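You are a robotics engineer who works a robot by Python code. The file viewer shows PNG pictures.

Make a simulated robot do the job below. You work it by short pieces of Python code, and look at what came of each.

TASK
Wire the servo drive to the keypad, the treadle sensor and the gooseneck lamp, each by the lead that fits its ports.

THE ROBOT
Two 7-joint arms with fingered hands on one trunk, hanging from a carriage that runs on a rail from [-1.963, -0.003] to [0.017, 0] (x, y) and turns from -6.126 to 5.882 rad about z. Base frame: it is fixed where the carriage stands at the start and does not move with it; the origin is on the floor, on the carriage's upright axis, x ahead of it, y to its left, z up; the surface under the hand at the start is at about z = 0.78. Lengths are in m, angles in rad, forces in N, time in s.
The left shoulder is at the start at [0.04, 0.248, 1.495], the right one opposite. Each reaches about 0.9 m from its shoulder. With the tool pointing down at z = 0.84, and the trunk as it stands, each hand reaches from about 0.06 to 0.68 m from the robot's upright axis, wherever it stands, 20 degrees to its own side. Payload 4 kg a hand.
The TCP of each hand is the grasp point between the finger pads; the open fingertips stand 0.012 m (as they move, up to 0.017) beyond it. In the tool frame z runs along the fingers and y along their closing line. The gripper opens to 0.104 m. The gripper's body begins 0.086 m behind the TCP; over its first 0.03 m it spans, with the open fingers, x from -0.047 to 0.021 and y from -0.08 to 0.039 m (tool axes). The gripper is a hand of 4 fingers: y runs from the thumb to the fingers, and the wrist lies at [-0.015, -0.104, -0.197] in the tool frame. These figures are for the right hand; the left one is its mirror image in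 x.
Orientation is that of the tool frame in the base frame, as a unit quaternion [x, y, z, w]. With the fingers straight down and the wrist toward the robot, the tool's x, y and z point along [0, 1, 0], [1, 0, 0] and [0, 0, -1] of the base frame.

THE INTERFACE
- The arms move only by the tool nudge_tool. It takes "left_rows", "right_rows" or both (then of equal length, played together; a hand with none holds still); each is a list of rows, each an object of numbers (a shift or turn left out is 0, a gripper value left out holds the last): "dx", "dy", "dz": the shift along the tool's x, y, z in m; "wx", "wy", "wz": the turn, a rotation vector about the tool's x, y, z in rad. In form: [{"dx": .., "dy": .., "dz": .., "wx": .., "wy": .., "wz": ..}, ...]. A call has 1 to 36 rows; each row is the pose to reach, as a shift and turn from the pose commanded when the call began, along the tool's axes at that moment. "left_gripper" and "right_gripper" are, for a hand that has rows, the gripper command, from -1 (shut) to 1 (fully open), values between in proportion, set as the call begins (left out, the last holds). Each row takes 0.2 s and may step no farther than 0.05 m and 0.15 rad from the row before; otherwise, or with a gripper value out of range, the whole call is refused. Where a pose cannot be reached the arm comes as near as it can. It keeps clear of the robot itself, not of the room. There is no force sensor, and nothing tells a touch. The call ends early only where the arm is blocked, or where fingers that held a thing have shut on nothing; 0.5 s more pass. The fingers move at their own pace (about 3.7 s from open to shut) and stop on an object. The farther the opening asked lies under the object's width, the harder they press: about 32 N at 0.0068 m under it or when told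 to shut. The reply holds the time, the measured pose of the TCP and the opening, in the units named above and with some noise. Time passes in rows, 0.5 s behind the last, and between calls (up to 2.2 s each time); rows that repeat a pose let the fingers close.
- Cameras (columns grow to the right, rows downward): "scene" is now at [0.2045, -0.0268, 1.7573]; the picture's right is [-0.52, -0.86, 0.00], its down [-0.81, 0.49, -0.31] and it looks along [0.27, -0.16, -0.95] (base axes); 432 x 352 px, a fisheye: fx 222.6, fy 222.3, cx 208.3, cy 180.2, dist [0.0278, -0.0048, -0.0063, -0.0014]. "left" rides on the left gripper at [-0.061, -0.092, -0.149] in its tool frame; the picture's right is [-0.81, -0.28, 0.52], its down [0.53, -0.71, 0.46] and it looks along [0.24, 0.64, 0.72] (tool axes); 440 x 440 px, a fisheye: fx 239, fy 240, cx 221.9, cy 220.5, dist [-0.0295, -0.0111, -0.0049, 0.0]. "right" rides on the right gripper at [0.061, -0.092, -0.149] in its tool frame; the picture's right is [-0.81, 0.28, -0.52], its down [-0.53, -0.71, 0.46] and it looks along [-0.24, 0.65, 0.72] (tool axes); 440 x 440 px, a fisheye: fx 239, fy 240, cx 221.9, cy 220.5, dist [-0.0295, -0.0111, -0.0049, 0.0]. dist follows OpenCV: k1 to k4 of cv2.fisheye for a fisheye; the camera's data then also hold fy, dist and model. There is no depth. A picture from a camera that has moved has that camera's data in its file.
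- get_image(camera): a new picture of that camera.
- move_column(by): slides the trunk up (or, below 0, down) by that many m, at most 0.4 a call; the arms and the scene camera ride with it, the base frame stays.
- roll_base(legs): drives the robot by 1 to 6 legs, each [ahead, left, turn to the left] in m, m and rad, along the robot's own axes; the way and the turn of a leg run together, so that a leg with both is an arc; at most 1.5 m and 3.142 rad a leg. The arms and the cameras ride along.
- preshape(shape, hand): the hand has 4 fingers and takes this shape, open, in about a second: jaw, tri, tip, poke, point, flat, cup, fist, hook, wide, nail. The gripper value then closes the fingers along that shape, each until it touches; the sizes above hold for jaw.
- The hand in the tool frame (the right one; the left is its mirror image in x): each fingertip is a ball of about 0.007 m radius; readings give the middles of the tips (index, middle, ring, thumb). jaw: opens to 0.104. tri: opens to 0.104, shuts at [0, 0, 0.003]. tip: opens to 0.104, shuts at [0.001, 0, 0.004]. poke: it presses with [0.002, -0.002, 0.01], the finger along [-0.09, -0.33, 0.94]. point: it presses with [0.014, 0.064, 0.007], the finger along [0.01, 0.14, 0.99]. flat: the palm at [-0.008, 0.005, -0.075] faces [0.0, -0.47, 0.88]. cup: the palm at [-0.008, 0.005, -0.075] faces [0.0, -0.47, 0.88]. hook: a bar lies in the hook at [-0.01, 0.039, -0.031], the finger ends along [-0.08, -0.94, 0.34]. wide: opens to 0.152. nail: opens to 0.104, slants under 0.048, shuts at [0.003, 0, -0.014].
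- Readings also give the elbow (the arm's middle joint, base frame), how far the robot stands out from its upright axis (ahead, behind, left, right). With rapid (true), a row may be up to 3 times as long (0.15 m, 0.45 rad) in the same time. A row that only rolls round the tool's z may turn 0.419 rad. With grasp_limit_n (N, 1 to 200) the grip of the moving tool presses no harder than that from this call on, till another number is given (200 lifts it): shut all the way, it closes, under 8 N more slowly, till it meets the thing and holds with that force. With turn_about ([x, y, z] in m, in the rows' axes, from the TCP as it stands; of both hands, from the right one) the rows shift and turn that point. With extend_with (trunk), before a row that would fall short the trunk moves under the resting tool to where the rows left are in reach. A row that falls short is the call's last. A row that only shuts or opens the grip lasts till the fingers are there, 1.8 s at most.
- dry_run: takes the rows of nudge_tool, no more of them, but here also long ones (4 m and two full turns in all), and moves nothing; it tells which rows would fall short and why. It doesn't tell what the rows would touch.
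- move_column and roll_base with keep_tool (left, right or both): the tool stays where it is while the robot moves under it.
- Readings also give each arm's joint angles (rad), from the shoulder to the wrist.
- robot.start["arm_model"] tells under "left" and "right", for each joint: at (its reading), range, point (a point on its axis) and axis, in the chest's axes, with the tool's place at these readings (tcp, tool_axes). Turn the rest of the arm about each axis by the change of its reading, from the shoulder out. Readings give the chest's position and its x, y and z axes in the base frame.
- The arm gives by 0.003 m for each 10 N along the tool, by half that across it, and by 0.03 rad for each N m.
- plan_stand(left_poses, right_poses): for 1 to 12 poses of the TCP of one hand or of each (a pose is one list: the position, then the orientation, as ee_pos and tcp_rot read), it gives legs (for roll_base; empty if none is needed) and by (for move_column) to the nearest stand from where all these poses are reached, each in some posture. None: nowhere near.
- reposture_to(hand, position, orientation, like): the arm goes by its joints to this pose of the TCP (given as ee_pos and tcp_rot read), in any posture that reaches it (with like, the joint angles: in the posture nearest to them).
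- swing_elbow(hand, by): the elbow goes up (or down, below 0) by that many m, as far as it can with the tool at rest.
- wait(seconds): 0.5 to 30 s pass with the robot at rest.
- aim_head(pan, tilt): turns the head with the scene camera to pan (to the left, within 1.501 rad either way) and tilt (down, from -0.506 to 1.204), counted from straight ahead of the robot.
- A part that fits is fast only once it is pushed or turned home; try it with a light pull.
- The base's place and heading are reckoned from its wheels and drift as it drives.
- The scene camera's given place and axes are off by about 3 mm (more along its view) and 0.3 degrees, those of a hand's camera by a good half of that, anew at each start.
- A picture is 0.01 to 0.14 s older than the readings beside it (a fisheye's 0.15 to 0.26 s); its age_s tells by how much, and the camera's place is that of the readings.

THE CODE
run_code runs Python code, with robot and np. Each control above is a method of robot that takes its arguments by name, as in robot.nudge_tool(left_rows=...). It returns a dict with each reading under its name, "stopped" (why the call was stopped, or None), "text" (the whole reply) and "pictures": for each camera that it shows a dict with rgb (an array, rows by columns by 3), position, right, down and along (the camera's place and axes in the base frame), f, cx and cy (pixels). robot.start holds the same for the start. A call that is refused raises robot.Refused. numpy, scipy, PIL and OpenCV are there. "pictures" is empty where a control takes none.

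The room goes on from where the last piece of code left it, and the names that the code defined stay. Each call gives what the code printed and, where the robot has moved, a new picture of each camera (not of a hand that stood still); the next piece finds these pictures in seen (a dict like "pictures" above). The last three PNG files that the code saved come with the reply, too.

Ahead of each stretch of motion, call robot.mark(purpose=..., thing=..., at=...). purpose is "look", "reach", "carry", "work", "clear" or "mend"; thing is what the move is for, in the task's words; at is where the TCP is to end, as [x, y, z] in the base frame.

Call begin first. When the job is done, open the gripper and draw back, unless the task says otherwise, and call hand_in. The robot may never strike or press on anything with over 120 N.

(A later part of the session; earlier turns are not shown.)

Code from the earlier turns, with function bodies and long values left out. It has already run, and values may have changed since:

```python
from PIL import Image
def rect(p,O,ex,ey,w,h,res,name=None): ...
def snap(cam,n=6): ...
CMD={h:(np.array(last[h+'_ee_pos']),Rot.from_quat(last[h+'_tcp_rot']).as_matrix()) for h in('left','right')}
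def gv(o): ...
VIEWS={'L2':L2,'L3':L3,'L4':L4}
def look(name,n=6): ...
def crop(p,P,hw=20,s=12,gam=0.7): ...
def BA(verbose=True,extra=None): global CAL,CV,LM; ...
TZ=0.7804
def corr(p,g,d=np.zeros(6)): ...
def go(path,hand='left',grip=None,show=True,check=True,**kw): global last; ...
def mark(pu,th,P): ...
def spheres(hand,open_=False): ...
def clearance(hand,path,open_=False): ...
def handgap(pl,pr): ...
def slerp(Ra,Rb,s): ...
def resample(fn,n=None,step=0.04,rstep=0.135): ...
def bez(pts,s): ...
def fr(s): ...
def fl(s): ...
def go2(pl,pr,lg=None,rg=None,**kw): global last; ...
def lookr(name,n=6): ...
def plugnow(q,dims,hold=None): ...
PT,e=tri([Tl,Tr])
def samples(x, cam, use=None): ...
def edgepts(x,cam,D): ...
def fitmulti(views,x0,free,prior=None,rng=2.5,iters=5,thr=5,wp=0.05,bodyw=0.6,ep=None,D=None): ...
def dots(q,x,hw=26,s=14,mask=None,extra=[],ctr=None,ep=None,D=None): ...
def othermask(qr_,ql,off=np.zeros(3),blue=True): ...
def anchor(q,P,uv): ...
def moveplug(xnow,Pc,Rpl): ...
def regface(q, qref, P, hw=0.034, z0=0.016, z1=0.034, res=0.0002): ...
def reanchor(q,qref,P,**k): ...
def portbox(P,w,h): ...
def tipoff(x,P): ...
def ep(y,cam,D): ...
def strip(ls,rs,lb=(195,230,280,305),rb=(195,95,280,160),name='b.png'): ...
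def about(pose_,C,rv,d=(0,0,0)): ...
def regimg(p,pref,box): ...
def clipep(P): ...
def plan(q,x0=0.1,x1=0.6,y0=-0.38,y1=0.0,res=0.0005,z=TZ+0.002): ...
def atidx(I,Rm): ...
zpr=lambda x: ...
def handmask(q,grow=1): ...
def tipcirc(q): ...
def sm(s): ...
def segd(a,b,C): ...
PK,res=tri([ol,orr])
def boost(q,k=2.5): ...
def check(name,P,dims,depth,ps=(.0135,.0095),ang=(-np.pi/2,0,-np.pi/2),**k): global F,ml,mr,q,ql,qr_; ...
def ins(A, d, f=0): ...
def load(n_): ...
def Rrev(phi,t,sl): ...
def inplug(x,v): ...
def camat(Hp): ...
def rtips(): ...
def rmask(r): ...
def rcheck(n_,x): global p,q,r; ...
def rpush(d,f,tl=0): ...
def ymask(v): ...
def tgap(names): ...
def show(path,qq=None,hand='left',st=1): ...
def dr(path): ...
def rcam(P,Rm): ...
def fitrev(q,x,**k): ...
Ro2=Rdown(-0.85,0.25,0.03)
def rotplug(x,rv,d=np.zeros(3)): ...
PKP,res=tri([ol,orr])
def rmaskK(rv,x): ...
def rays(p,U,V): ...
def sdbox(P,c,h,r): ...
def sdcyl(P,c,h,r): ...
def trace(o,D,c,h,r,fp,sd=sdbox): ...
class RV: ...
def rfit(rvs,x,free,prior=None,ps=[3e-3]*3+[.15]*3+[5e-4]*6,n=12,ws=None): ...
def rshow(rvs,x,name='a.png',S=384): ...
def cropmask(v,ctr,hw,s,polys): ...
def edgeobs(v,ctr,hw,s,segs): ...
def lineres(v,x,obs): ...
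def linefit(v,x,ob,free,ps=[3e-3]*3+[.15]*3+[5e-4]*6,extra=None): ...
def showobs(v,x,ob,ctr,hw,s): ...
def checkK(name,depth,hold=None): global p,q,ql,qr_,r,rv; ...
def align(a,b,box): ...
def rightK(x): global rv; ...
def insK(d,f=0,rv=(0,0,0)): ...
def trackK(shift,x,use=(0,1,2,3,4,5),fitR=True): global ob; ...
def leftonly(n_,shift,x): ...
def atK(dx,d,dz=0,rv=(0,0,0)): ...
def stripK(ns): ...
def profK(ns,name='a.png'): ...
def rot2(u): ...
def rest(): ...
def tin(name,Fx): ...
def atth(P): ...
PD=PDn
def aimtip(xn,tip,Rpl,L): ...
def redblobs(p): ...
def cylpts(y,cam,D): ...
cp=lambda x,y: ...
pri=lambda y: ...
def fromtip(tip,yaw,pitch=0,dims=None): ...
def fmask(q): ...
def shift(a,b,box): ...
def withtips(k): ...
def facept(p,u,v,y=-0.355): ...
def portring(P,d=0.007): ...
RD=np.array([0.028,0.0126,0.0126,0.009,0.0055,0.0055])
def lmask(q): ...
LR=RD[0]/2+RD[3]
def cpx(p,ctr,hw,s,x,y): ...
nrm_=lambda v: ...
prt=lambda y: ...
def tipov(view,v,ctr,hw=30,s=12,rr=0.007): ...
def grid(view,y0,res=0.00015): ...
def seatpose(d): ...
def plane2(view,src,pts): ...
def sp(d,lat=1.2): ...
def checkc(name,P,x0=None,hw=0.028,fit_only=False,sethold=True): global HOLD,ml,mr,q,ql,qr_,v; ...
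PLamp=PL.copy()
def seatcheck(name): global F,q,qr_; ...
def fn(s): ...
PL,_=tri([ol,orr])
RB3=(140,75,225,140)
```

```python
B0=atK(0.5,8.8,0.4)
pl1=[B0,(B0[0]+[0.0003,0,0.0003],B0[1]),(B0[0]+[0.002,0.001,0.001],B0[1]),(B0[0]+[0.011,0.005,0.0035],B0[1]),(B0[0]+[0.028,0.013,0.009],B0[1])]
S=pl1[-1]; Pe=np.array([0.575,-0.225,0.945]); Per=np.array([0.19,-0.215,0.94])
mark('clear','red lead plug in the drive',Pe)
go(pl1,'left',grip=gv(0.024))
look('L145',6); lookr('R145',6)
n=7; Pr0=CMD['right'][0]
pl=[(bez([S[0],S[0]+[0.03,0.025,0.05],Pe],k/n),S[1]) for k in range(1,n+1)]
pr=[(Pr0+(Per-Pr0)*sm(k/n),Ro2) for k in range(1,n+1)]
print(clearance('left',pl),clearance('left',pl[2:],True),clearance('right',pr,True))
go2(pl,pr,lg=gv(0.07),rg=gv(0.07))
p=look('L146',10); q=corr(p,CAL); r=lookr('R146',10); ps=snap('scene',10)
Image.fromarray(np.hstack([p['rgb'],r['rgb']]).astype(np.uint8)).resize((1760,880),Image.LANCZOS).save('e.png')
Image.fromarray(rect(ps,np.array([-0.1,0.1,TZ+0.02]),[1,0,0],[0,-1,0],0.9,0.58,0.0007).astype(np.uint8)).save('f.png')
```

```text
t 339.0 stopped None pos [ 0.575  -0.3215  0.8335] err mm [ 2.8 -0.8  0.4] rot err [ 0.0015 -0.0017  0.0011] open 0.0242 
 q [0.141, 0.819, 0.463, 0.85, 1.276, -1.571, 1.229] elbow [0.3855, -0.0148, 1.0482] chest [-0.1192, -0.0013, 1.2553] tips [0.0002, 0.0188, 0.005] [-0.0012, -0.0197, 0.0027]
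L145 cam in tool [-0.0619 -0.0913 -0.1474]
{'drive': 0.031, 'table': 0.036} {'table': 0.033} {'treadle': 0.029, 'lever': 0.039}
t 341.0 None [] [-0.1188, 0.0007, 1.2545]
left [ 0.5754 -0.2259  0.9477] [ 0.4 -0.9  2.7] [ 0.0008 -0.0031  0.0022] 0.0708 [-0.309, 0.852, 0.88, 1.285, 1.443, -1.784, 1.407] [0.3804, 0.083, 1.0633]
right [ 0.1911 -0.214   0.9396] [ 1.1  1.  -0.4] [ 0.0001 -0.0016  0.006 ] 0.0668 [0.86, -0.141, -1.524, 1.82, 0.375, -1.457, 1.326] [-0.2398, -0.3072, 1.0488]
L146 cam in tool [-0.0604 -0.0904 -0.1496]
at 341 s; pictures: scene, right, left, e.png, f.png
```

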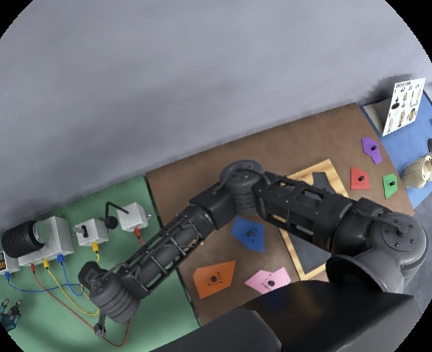

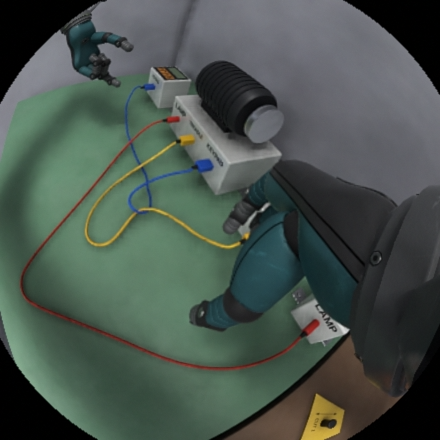

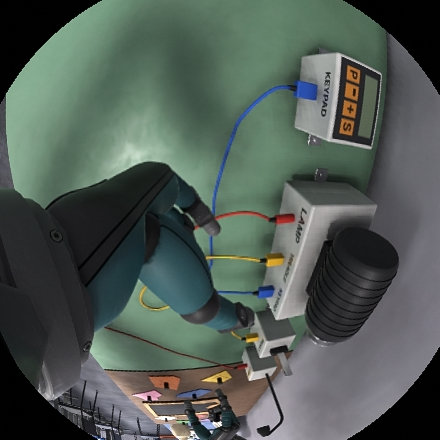

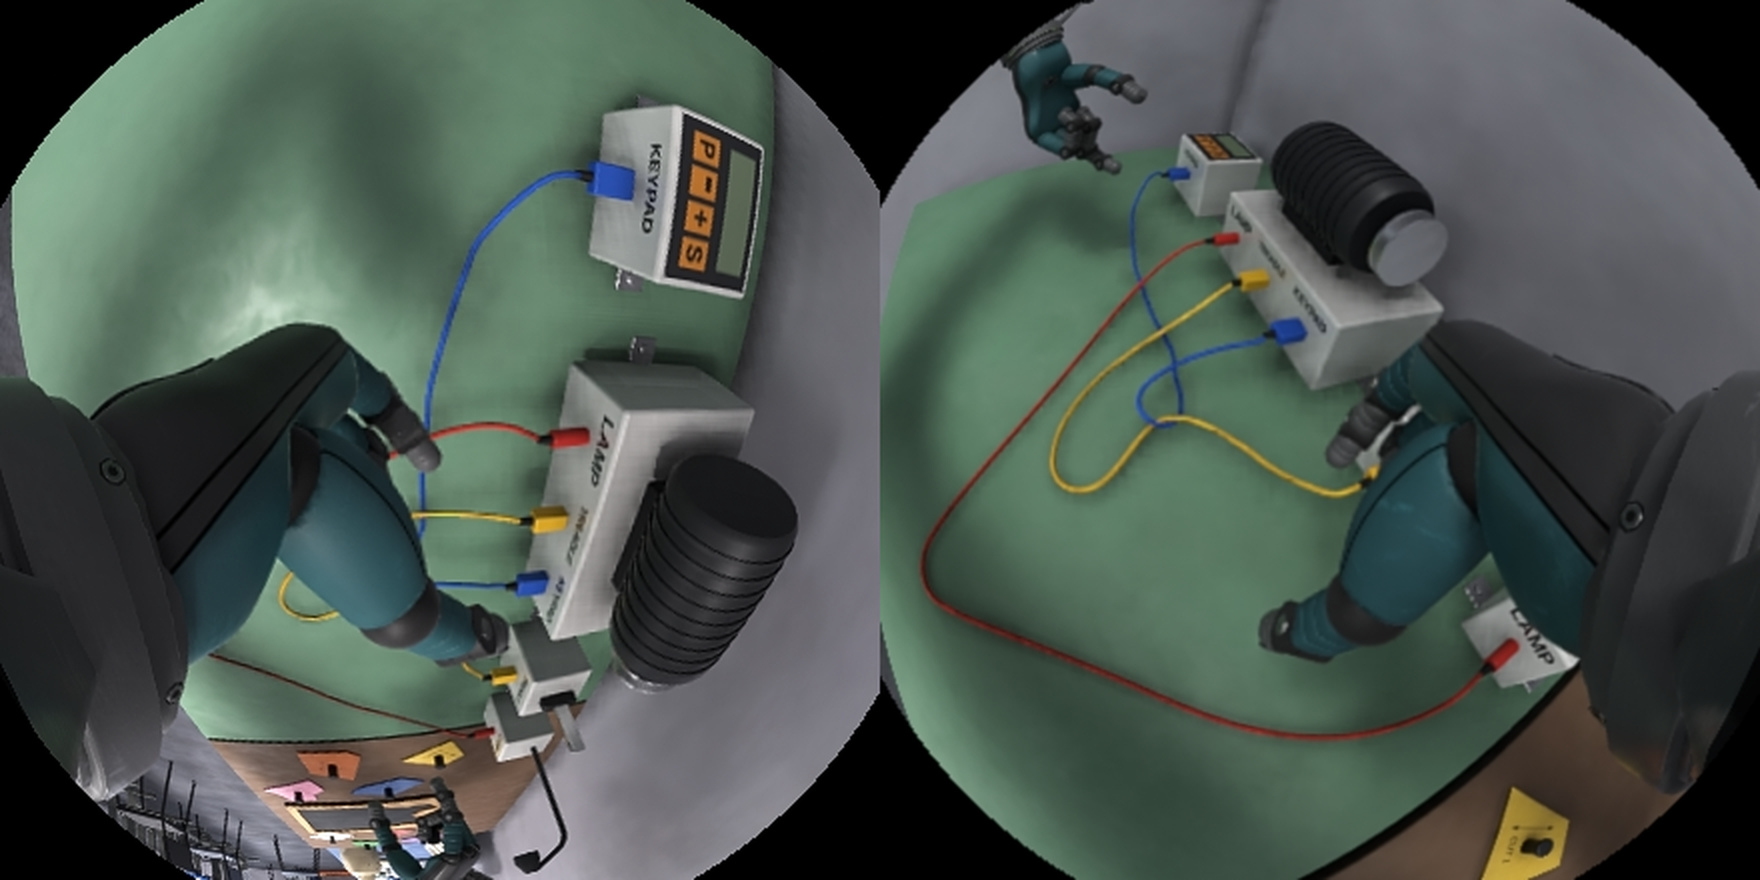

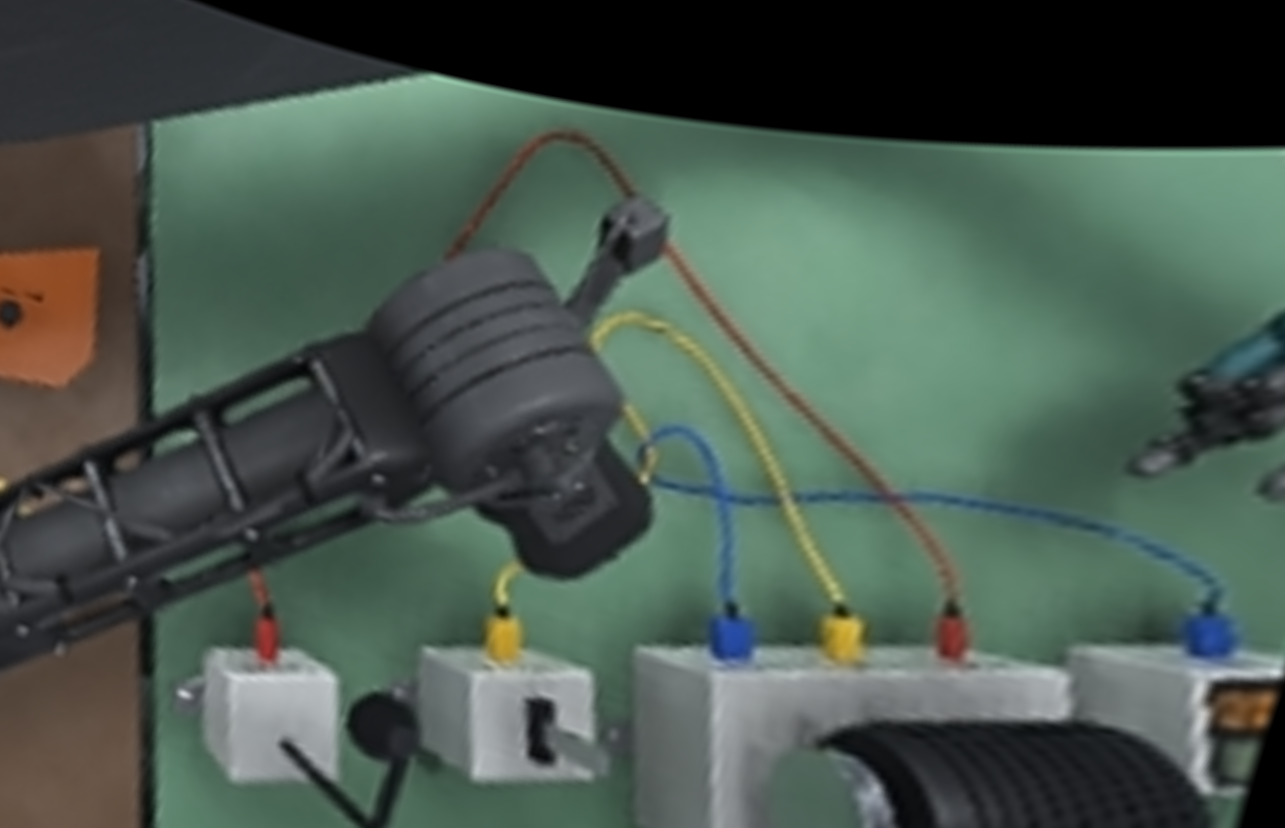

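```python
q145=corr(VIEWS['L145'],CAL); o=np.array([0,0.012,0])
ims=[crop(q145,np.array(PKP)+o,36,7),crop(q,PL+o,18,14),crop(q,PD+o,18,14),crop(q,np.array(PK)+o,18,14),crop(q,np.array(PT)+o,14,18),crop(r,PLamp+o,18,14)]
Image.fromarray(np.vstack([np.hstack(ims[:3]),np.hstack(ims[3:])])).save('g.png')
```

```text
at 341 s; pictures: g.png
```

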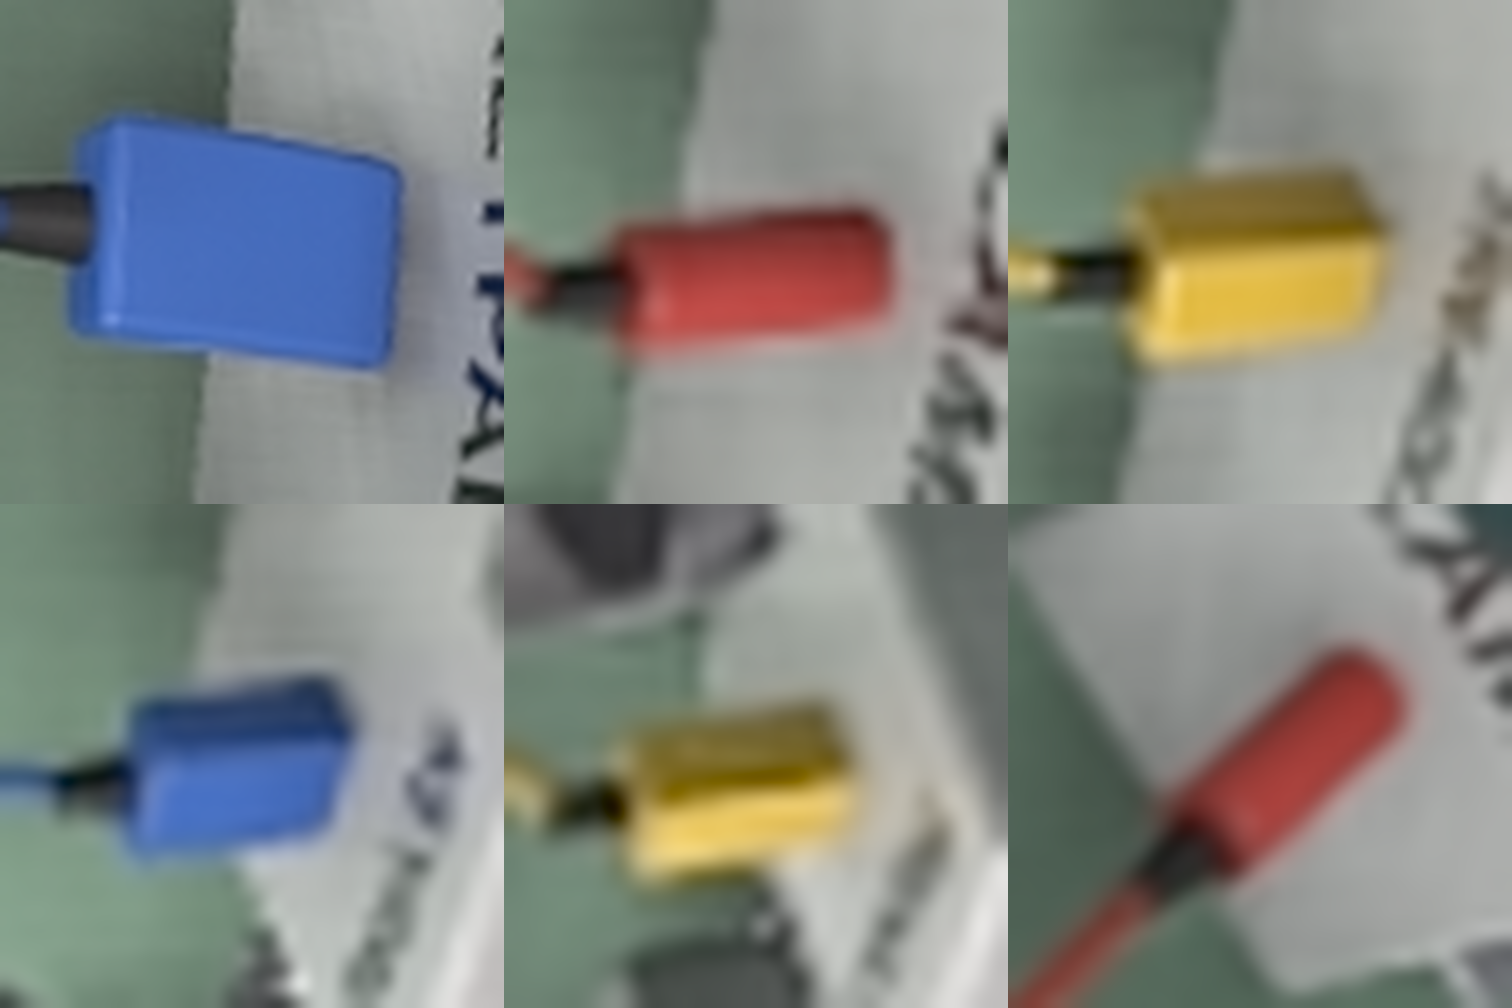

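Request:
hand_in()

```text
Handed in.
```

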